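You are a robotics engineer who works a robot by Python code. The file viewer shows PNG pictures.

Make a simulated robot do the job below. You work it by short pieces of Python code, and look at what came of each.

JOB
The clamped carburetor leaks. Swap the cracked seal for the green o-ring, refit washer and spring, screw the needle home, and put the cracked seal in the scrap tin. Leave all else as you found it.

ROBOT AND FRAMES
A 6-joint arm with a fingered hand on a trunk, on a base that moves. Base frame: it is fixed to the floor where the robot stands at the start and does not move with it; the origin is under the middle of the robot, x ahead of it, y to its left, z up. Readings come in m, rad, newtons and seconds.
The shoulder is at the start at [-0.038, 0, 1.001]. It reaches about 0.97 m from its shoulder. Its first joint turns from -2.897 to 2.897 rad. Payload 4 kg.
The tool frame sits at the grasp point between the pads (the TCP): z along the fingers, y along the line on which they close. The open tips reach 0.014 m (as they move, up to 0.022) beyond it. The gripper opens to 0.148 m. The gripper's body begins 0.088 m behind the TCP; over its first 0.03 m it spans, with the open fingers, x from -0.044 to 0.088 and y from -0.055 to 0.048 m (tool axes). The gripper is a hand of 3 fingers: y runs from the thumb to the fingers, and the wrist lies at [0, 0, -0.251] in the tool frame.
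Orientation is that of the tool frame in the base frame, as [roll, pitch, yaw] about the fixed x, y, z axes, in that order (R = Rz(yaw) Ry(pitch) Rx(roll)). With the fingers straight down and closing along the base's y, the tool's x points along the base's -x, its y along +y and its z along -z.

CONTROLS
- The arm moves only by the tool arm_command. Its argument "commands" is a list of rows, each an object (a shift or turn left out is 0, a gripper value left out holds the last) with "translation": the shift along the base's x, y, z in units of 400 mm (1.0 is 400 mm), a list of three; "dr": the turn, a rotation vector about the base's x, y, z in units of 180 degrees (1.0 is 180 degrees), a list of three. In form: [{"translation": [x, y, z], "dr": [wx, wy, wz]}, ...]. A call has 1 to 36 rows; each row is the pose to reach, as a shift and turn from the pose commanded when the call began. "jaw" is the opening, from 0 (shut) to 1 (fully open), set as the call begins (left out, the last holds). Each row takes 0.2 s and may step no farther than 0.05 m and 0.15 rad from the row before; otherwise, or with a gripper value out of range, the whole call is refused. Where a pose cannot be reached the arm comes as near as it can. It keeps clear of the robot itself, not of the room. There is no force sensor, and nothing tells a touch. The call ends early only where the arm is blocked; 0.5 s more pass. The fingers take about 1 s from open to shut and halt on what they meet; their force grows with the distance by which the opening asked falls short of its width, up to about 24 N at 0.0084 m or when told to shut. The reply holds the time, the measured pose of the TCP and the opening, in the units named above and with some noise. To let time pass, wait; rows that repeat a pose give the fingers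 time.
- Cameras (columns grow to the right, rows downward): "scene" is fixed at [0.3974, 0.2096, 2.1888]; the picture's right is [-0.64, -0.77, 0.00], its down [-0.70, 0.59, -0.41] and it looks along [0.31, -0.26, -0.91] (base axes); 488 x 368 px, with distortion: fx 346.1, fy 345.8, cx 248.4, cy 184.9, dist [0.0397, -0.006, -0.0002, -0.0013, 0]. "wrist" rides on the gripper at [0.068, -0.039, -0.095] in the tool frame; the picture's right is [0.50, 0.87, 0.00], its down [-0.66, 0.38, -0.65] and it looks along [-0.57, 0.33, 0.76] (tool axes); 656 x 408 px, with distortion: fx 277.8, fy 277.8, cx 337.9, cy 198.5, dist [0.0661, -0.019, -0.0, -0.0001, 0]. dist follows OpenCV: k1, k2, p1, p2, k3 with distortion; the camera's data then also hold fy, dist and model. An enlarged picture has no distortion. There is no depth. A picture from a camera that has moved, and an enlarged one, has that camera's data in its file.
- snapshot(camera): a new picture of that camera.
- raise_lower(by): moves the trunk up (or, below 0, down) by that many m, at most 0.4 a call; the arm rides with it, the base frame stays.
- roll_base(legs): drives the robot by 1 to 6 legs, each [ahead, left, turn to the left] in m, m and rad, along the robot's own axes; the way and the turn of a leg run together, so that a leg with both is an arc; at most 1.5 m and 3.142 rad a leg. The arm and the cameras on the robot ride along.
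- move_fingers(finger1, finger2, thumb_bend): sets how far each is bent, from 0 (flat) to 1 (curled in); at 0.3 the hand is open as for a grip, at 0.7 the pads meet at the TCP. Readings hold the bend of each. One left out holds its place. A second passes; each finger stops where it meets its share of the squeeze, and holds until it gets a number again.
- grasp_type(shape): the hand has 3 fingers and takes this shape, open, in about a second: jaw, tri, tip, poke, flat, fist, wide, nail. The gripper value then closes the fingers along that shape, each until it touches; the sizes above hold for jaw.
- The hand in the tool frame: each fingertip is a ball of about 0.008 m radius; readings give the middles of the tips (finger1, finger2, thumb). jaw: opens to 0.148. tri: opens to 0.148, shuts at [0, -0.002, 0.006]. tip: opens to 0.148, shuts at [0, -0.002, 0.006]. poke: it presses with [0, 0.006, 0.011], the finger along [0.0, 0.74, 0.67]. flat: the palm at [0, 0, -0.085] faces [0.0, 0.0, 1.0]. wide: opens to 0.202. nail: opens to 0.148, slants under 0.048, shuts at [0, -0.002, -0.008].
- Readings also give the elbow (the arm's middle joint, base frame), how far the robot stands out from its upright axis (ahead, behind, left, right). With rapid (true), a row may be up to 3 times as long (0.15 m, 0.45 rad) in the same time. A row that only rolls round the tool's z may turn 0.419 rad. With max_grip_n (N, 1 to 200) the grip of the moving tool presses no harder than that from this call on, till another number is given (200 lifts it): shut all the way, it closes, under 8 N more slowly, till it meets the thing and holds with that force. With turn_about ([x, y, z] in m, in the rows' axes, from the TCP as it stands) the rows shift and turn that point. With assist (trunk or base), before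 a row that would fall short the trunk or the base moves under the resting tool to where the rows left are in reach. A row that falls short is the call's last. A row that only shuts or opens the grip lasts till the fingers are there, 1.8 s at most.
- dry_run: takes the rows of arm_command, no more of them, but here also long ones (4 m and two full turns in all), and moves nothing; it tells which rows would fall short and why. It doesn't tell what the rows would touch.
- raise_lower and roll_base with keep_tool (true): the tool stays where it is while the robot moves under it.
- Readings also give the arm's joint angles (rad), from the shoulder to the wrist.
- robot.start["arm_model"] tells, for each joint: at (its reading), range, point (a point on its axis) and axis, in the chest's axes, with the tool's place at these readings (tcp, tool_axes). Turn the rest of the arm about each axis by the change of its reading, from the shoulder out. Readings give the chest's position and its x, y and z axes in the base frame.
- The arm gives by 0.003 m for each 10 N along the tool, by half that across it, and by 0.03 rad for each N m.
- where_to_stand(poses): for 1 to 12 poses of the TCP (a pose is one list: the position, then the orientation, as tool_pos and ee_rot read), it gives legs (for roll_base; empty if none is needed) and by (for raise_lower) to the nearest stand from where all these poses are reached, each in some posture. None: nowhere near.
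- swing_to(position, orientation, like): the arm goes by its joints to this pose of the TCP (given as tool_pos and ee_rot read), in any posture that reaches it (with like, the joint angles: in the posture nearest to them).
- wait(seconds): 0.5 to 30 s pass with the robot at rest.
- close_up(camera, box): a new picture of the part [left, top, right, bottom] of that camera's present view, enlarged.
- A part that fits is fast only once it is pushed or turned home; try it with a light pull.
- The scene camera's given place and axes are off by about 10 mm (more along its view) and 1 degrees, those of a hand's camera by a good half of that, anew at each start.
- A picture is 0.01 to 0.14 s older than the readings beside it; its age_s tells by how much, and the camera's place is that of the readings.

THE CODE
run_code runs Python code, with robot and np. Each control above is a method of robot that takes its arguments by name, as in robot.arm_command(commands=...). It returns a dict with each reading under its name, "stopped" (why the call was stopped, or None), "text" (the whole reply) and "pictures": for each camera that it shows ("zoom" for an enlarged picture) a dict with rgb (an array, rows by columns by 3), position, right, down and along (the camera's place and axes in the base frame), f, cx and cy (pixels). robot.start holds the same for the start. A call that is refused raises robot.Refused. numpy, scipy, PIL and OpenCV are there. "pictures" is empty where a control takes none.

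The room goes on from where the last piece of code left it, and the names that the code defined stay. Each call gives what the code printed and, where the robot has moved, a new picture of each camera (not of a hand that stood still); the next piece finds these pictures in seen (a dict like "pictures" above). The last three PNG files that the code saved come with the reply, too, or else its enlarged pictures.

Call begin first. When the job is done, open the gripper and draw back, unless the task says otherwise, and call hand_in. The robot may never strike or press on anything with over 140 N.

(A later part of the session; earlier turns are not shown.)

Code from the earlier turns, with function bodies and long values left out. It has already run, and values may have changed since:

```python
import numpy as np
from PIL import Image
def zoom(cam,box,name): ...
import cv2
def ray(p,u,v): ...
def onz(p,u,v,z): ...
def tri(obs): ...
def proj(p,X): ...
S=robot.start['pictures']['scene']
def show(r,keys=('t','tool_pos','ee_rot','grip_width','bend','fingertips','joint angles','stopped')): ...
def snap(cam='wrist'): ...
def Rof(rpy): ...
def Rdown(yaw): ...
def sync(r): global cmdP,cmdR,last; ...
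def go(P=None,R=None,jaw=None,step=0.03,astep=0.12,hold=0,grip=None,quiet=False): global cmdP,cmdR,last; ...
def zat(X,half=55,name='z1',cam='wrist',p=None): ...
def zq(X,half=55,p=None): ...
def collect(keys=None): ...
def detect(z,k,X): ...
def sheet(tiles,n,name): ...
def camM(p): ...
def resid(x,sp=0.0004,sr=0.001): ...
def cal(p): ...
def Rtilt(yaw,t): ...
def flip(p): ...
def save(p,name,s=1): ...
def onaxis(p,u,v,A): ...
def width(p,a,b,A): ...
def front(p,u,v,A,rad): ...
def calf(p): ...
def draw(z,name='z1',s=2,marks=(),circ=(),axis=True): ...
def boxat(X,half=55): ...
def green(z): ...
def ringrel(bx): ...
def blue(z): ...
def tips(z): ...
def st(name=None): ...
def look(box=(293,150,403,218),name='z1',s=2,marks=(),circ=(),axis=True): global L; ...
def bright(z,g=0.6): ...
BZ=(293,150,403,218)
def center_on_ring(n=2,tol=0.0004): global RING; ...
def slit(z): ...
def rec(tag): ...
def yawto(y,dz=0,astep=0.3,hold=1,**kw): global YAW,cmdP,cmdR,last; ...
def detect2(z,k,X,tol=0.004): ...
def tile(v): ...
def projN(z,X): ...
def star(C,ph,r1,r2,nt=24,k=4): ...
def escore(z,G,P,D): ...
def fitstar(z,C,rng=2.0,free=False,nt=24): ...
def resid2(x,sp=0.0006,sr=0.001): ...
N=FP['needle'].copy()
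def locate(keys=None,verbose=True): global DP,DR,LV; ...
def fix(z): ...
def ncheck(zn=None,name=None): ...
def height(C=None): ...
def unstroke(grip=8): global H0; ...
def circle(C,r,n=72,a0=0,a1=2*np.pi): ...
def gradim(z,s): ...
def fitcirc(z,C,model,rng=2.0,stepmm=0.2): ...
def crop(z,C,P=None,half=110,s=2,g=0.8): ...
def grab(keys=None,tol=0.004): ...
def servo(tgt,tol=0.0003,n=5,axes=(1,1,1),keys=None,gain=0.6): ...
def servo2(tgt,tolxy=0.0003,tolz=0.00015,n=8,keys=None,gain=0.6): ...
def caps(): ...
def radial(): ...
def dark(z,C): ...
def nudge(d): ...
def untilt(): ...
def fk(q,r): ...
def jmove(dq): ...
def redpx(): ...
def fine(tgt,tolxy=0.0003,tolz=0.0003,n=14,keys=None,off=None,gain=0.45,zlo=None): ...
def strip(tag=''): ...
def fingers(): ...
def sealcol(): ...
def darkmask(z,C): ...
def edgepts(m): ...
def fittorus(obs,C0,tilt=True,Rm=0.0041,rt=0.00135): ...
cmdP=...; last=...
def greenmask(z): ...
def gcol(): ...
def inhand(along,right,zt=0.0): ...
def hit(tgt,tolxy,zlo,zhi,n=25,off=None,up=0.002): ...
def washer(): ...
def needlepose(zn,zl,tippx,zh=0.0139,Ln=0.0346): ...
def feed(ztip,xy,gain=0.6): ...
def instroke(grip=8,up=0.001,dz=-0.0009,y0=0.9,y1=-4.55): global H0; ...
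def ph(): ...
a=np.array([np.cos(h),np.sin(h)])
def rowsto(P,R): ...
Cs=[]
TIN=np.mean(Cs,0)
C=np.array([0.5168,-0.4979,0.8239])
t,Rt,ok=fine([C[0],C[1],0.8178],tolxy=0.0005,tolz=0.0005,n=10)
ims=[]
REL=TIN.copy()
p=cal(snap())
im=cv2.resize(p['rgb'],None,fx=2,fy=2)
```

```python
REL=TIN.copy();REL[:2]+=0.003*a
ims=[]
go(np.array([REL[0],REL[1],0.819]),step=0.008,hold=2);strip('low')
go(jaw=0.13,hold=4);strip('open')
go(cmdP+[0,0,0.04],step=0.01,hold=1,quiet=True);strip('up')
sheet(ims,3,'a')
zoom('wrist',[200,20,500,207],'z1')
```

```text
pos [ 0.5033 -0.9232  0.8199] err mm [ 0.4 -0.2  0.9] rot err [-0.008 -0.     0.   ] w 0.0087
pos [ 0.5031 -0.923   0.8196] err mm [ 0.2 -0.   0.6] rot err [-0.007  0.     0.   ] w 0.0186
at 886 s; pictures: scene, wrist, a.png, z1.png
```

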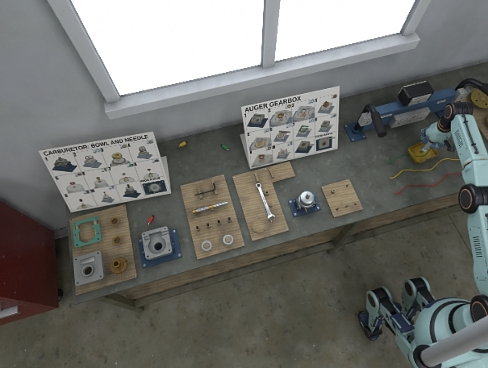

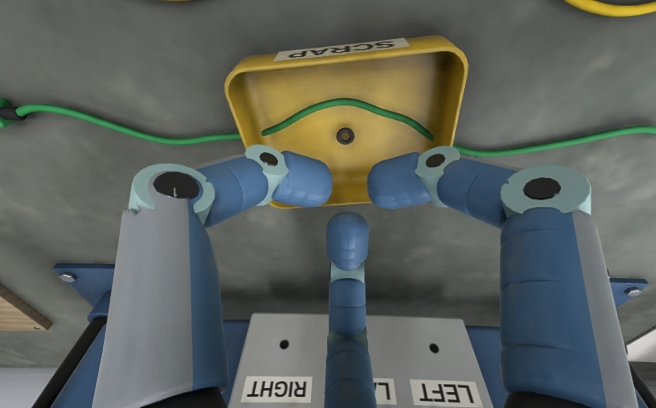

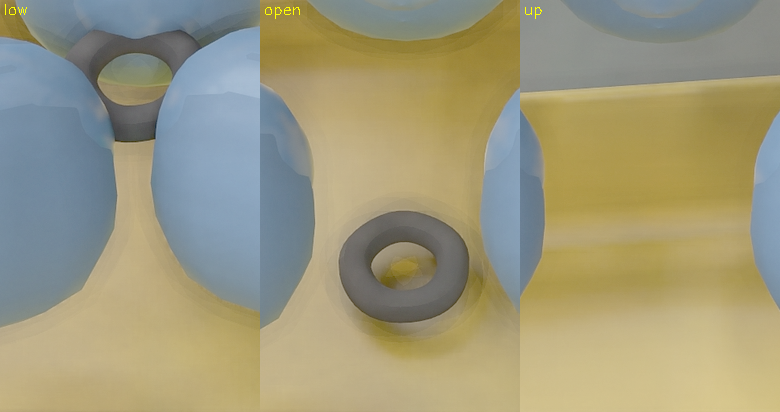

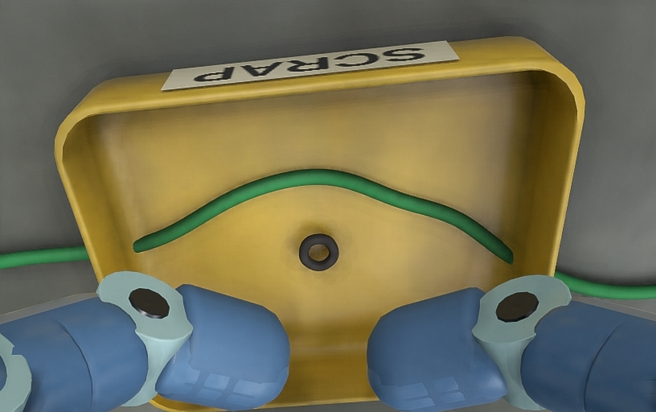

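```python
go(np.array([0.44,-0.88,0.90]),quiet=True)
go(np.array([0.41,-0.68,0.96]),Rdown(-0.6),quiet=True)
go(np.array([0.50,-0.42,0.96]),Rdown(-0.4),jaw=1.0,hold=2);YAW=-0.4
z=look(boxat(N-[0,0,0.018],half=45),name=None);draw(bright(z,0.8),'z1',s=2,axis=False)
go(np.array([0.36,-0.60,1.10]),Rdown(-0.6),hold=2)
robot.wait(seconds=2)
s1=robot.snapshot(camera='scene')['pictures']['scene']['rgb'];s0=S['rgb'] if isinstance(S,dict) else S
A=np.vstack([s0[60:310],s1[60:310]]);Image.fromarray(cv2.resize(A,None,fx=2.5,fy=2.5,interpolation=cv2.INTER_CUBIC)).save('a.png')
d=np.abs(cv2.GaussianBlur(s0.astype(np.float32),(0,0),0.8)-cv2.GaussianBlur(s1.astype(np.float32)*s0.mean()/s1.mean(),(0,0),0.8)).max(2)
Image.fromarray(cv2.resize(np.clip(d*4,0,255).astype(np.uint8),None,fx=2,fy=2)).save('b.png')
```

```text
pos [ 0.5027 -0.4177  0.9589] err mm [ 2.7  2.3 -1.1] rot err [ 0.004  0.003 -0.001] w 0.1473
pos [ 0.3615 -0.5999  1.0992] err mm [ 1.5  0.1 -0.8] rot err [ 0.002 -0.002  0.001] w 0.1473
at 896 s; pictures: scene, wrist, z1.png, a.png, b.png
```

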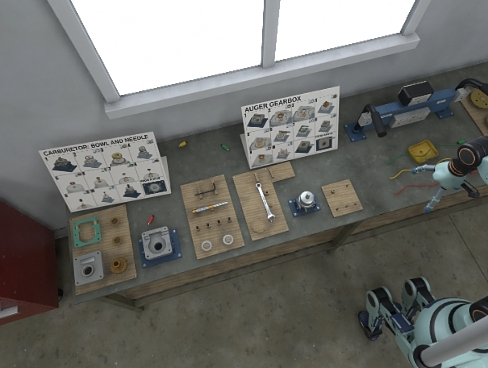

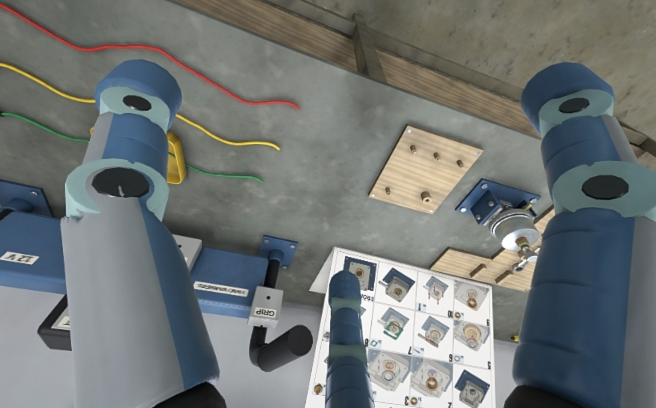

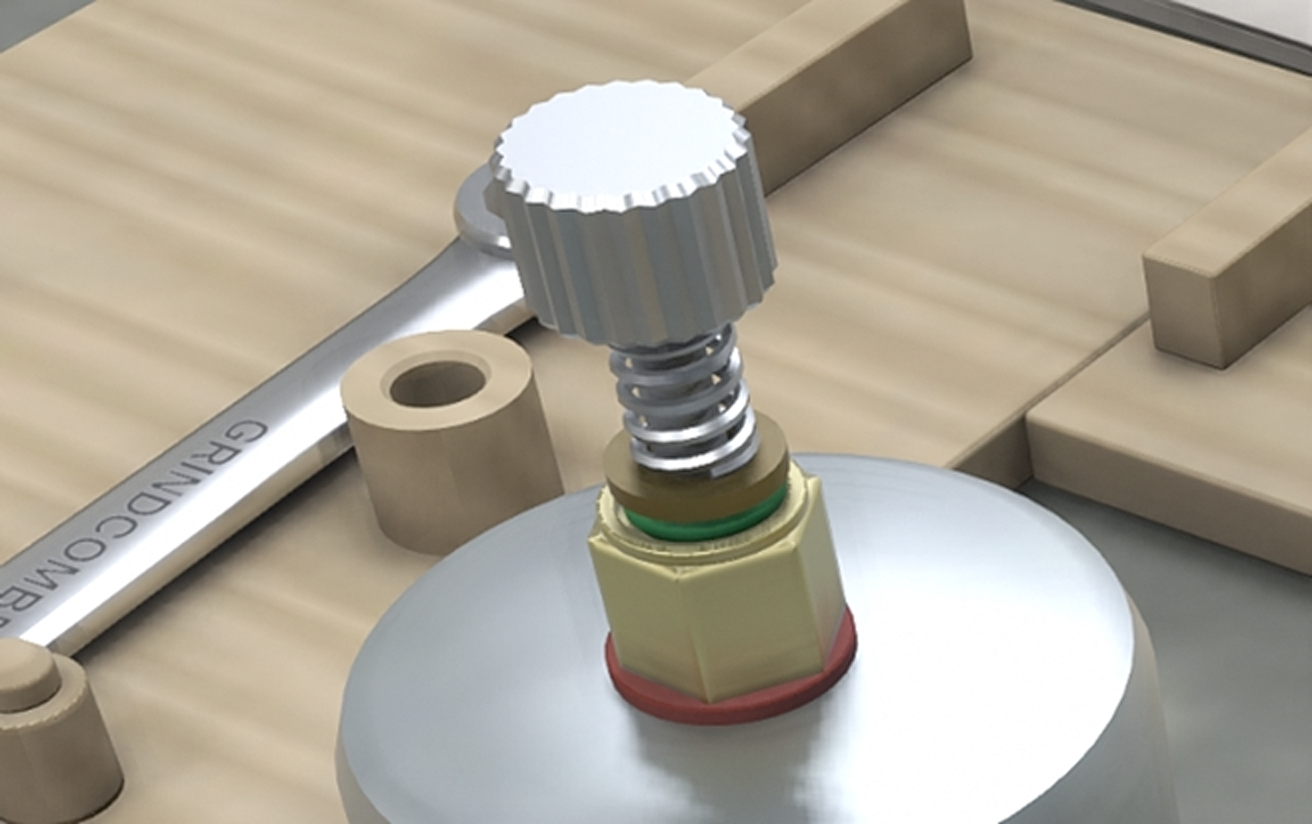

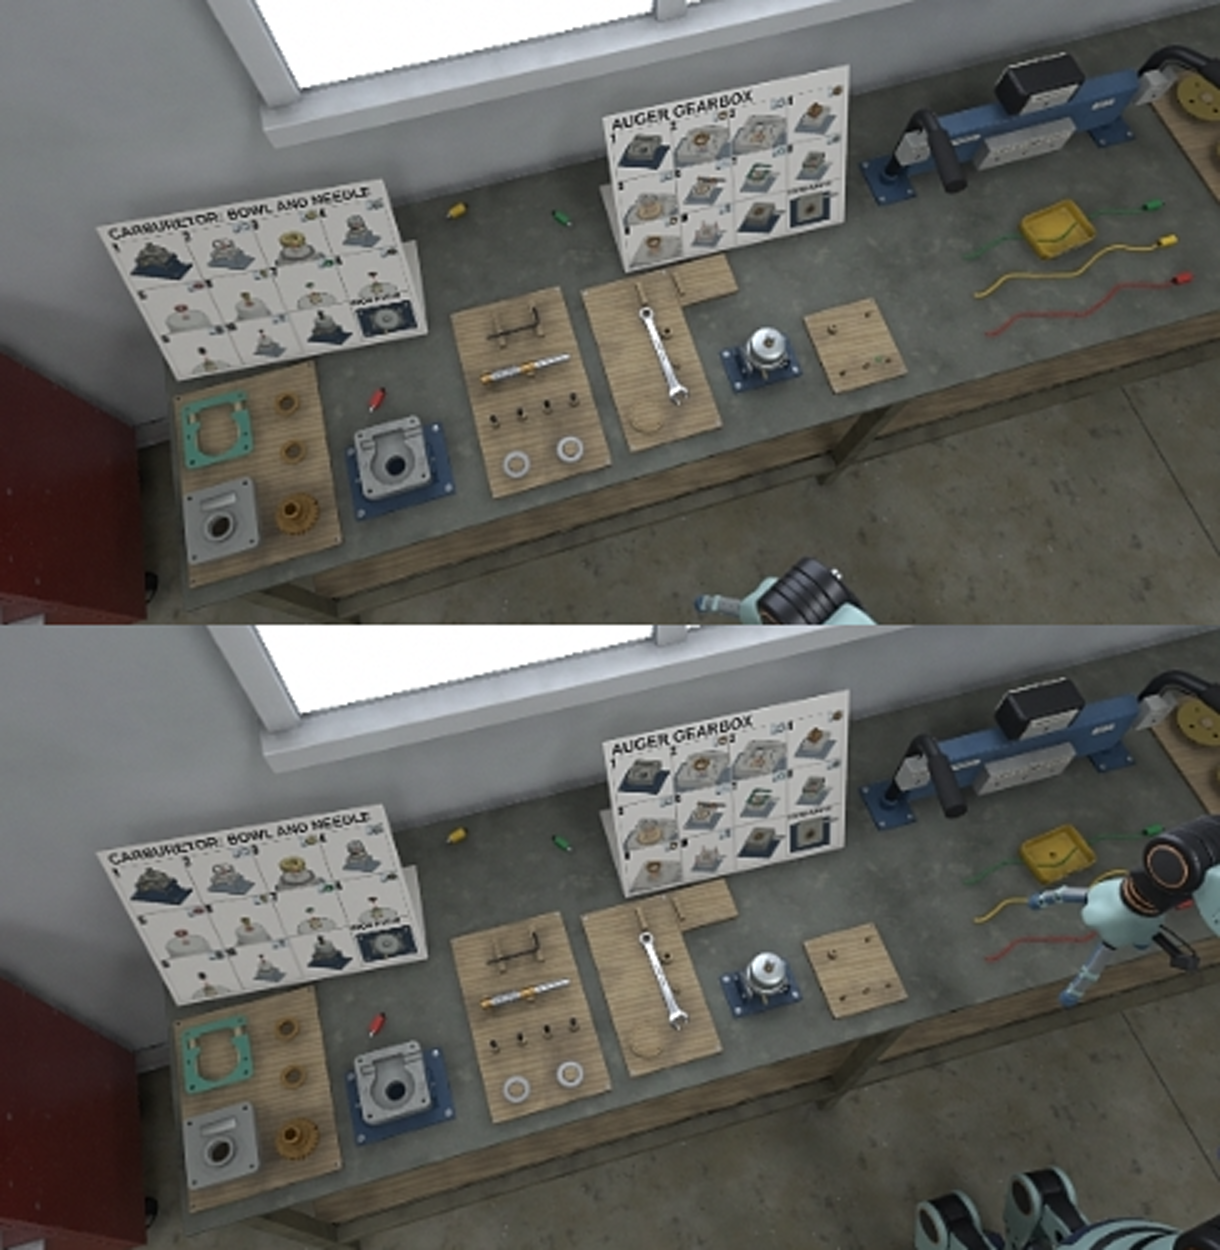

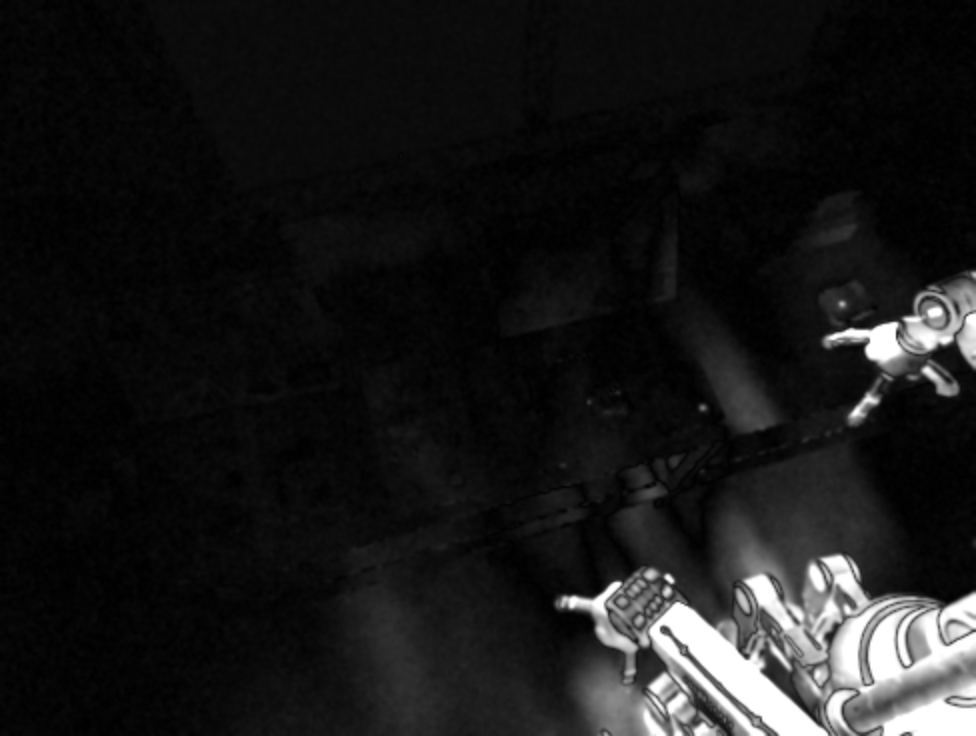

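Request:
hand_in()

```text
Handed in.
```

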